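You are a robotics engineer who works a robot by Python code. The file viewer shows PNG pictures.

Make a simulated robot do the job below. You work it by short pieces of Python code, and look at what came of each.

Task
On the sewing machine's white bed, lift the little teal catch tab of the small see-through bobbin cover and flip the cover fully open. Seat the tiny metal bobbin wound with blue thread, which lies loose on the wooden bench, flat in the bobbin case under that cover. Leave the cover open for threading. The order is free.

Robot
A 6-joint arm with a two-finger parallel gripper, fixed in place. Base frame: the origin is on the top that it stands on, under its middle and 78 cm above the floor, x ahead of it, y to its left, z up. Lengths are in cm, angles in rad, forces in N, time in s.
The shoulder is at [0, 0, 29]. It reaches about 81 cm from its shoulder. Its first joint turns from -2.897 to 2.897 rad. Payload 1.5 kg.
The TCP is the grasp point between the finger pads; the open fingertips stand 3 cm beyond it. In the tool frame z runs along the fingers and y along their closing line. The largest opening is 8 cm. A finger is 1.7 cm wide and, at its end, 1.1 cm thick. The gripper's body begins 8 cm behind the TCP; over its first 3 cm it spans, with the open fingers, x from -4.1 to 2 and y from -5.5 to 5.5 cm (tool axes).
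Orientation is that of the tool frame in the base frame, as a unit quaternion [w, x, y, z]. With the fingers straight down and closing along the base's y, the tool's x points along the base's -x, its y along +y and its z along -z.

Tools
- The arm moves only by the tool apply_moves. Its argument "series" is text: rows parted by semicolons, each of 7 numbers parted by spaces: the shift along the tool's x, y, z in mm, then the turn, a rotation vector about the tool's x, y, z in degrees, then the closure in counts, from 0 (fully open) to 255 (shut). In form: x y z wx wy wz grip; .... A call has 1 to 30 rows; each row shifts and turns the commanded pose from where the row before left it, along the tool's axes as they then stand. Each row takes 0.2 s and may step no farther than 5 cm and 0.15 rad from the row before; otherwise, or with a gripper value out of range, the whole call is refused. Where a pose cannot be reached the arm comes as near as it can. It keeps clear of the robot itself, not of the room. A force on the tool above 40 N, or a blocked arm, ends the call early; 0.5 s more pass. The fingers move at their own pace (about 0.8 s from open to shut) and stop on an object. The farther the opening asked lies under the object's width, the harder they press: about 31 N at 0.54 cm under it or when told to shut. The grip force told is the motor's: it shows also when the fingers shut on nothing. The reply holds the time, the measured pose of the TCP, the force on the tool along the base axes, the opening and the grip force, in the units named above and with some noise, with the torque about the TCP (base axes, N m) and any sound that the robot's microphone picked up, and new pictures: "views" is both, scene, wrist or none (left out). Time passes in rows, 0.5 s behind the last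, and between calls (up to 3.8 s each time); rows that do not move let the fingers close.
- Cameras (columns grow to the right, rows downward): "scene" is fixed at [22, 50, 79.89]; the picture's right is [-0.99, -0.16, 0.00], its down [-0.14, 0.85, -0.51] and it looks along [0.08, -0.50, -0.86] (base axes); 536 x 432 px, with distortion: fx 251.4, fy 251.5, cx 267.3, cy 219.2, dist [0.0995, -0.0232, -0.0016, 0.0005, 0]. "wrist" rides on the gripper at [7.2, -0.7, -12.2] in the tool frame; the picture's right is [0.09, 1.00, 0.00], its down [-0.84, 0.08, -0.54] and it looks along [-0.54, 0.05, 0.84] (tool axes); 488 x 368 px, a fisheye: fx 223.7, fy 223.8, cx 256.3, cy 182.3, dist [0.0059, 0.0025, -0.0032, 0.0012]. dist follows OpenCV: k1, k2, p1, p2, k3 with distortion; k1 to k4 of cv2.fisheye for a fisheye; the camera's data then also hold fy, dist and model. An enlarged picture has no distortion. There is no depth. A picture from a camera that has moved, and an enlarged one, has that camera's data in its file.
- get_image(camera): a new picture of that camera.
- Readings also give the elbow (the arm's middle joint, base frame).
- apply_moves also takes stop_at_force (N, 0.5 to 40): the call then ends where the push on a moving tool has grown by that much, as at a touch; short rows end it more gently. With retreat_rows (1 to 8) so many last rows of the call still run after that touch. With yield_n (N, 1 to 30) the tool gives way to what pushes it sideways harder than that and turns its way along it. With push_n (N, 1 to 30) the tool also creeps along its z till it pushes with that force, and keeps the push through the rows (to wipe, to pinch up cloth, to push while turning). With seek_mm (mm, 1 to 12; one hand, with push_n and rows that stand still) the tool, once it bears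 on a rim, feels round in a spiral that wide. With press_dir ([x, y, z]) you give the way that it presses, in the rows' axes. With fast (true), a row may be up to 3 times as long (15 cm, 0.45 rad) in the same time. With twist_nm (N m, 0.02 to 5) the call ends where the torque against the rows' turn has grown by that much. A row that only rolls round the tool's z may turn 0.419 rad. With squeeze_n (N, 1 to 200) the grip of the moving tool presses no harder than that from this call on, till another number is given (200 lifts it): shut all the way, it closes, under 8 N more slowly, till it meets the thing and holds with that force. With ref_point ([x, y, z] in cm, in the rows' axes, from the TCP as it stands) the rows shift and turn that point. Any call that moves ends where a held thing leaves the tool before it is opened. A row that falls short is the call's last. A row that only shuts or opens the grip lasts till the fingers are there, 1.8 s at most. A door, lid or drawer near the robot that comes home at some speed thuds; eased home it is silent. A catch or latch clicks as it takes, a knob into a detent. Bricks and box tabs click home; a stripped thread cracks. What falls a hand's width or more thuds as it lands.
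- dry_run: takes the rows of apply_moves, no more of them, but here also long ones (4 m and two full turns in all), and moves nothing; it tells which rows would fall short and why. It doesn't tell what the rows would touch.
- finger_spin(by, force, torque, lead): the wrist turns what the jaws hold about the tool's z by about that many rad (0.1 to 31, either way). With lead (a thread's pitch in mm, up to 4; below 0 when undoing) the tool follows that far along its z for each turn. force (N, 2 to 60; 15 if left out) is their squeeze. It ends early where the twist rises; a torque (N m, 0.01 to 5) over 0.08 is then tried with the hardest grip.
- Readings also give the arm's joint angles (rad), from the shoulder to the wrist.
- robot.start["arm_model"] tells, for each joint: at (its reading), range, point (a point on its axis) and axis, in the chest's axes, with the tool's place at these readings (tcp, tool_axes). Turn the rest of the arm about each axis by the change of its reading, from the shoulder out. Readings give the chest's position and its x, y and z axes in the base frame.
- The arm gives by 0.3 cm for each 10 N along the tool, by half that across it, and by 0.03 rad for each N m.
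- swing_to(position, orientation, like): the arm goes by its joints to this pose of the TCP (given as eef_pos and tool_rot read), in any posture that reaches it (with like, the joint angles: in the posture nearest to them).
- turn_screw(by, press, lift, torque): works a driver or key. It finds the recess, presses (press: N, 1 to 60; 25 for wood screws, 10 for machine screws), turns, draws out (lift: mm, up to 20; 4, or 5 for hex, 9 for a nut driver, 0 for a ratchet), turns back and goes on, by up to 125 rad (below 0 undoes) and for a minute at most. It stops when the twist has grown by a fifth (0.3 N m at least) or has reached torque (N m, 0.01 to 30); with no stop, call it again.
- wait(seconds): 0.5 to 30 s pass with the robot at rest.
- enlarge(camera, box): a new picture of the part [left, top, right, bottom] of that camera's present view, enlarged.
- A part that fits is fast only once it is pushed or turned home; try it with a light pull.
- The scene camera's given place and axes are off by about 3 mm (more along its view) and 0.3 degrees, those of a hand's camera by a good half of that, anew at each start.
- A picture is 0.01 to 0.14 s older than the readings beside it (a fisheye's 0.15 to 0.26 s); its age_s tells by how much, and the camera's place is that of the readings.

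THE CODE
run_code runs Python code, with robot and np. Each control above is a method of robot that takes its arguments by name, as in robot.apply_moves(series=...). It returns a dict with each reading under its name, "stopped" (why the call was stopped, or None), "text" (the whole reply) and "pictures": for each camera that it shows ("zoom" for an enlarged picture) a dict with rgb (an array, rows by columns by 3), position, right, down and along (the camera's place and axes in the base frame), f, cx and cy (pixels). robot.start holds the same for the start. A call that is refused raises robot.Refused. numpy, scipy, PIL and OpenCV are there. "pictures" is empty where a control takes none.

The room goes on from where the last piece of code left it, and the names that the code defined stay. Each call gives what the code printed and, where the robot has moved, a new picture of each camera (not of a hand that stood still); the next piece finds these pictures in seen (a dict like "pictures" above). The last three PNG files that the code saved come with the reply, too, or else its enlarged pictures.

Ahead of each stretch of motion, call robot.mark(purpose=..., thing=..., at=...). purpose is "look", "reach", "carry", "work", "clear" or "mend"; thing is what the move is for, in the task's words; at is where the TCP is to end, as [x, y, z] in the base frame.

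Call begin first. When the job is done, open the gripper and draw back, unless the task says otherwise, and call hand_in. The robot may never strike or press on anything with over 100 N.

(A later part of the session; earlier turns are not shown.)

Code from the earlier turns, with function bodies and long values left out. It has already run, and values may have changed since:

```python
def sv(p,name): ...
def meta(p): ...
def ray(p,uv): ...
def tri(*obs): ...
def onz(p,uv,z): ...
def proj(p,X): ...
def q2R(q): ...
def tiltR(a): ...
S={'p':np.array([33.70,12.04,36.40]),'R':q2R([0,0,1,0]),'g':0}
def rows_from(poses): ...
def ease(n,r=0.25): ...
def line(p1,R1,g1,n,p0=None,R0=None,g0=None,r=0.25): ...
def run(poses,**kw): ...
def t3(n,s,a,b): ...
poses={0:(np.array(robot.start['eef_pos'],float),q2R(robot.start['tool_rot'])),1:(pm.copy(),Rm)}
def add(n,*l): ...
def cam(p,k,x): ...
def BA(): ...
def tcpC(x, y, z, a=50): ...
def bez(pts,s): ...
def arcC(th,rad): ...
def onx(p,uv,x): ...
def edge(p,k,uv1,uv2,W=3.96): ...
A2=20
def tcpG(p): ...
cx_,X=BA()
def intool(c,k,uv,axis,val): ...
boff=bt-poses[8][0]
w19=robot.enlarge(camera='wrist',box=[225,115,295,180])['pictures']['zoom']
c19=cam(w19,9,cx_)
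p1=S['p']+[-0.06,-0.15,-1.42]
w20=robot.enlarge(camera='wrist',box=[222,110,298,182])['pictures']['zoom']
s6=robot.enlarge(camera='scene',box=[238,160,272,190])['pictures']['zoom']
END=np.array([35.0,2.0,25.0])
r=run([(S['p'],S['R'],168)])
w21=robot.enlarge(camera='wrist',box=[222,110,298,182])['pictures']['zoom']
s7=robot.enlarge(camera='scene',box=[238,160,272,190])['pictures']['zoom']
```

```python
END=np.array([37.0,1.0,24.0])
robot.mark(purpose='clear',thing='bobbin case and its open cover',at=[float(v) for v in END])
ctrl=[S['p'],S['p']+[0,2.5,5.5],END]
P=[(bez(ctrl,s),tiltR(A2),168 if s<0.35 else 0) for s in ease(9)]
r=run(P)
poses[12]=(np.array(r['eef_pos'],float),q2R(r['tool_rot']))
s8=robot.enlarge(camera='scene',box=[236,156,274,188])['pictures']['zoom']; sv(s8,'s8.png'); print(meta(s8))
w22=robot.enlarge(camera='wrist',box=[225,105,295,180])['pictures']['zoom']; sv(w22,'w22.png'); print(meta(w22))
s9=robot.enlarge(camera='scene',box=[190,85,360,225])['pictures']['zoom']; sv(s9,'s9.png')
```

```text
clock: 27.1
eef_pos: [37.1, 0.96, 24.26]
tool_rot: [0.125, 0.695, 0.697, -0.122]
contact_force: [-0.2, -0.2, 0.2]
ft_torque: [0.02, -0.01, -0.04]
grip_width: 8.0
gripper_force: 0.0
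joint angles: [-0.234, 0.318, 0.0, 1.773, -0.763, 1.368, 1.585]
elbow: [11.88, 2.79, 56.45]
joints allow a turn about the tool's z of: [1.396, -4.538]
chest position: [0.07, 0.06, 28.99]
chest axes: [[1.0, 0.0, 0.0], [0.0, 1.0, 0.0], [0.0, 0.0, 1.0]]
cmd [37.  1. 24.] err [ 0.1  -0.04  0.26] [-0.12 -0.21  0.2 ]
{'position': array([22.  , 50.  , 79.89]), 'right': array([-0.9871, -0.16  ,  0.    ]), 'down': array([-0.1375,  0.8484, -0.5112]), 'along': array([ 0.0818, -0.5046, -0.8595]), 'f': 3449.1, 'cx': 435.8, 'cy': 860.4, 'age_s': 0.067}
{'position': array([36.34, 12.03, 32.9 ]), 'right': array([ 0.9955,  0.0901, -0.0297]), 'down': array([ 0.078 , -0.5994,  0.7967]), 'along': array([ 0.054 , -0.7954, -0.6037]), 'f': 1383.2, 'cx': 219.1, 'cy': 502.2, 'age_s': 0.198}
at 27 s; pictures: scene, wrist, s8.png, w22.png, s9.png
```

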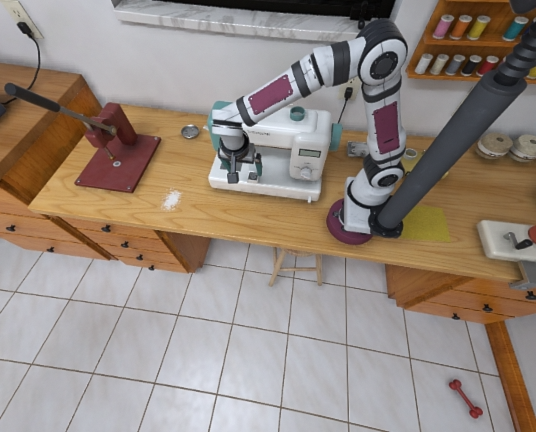

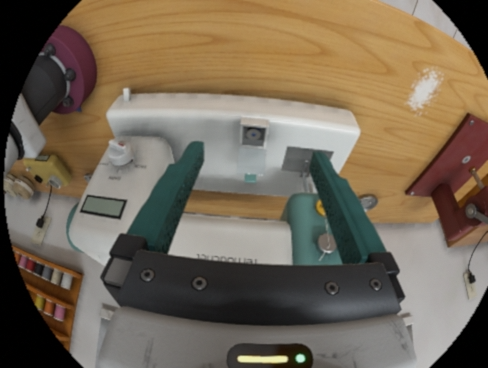

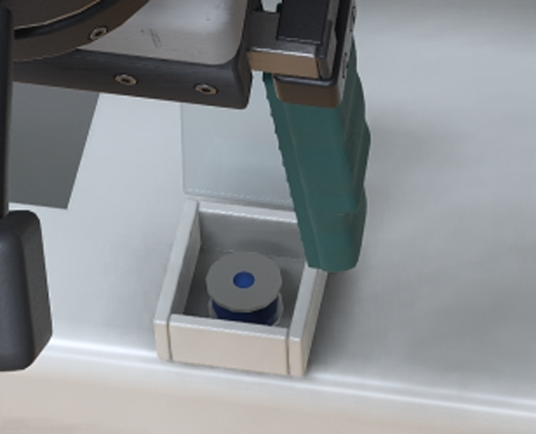

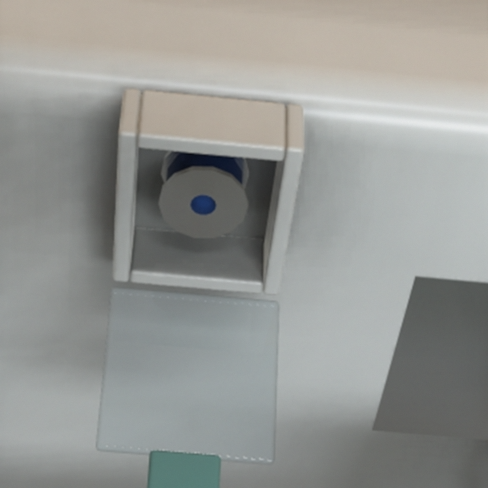

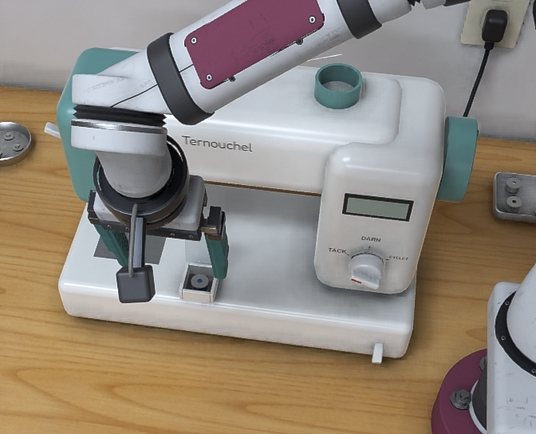

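```python
fe=edge(w22,12,(96,450),(274,463));he=edge(w22,12,(112,288),(280,301));print(fe,he)
d=fe[0]-he[0];print('cover angle',np.degrees(np.arctan2(d[2],d[1])))
print('bobbin top',onz(cam(w22,12,cx_),(203.5,203),8.27),onz(cam(s8,'s',cx_),(244,280),8.27))
```

```text
(array([ 36.89, -11.83,  13.44]), np.float64(0.6)) (array([ 36.89, -10.93,   9.25]), np.float64(0.8))
cover angle 102.1227700047897
bobbin top [36.87 -8.99  8.27] [36.85 -9.19  8.27]
at 27 s; pictures: none, as the robot has not moved
```

Request:
hand_in()

```text
Handed in.
```

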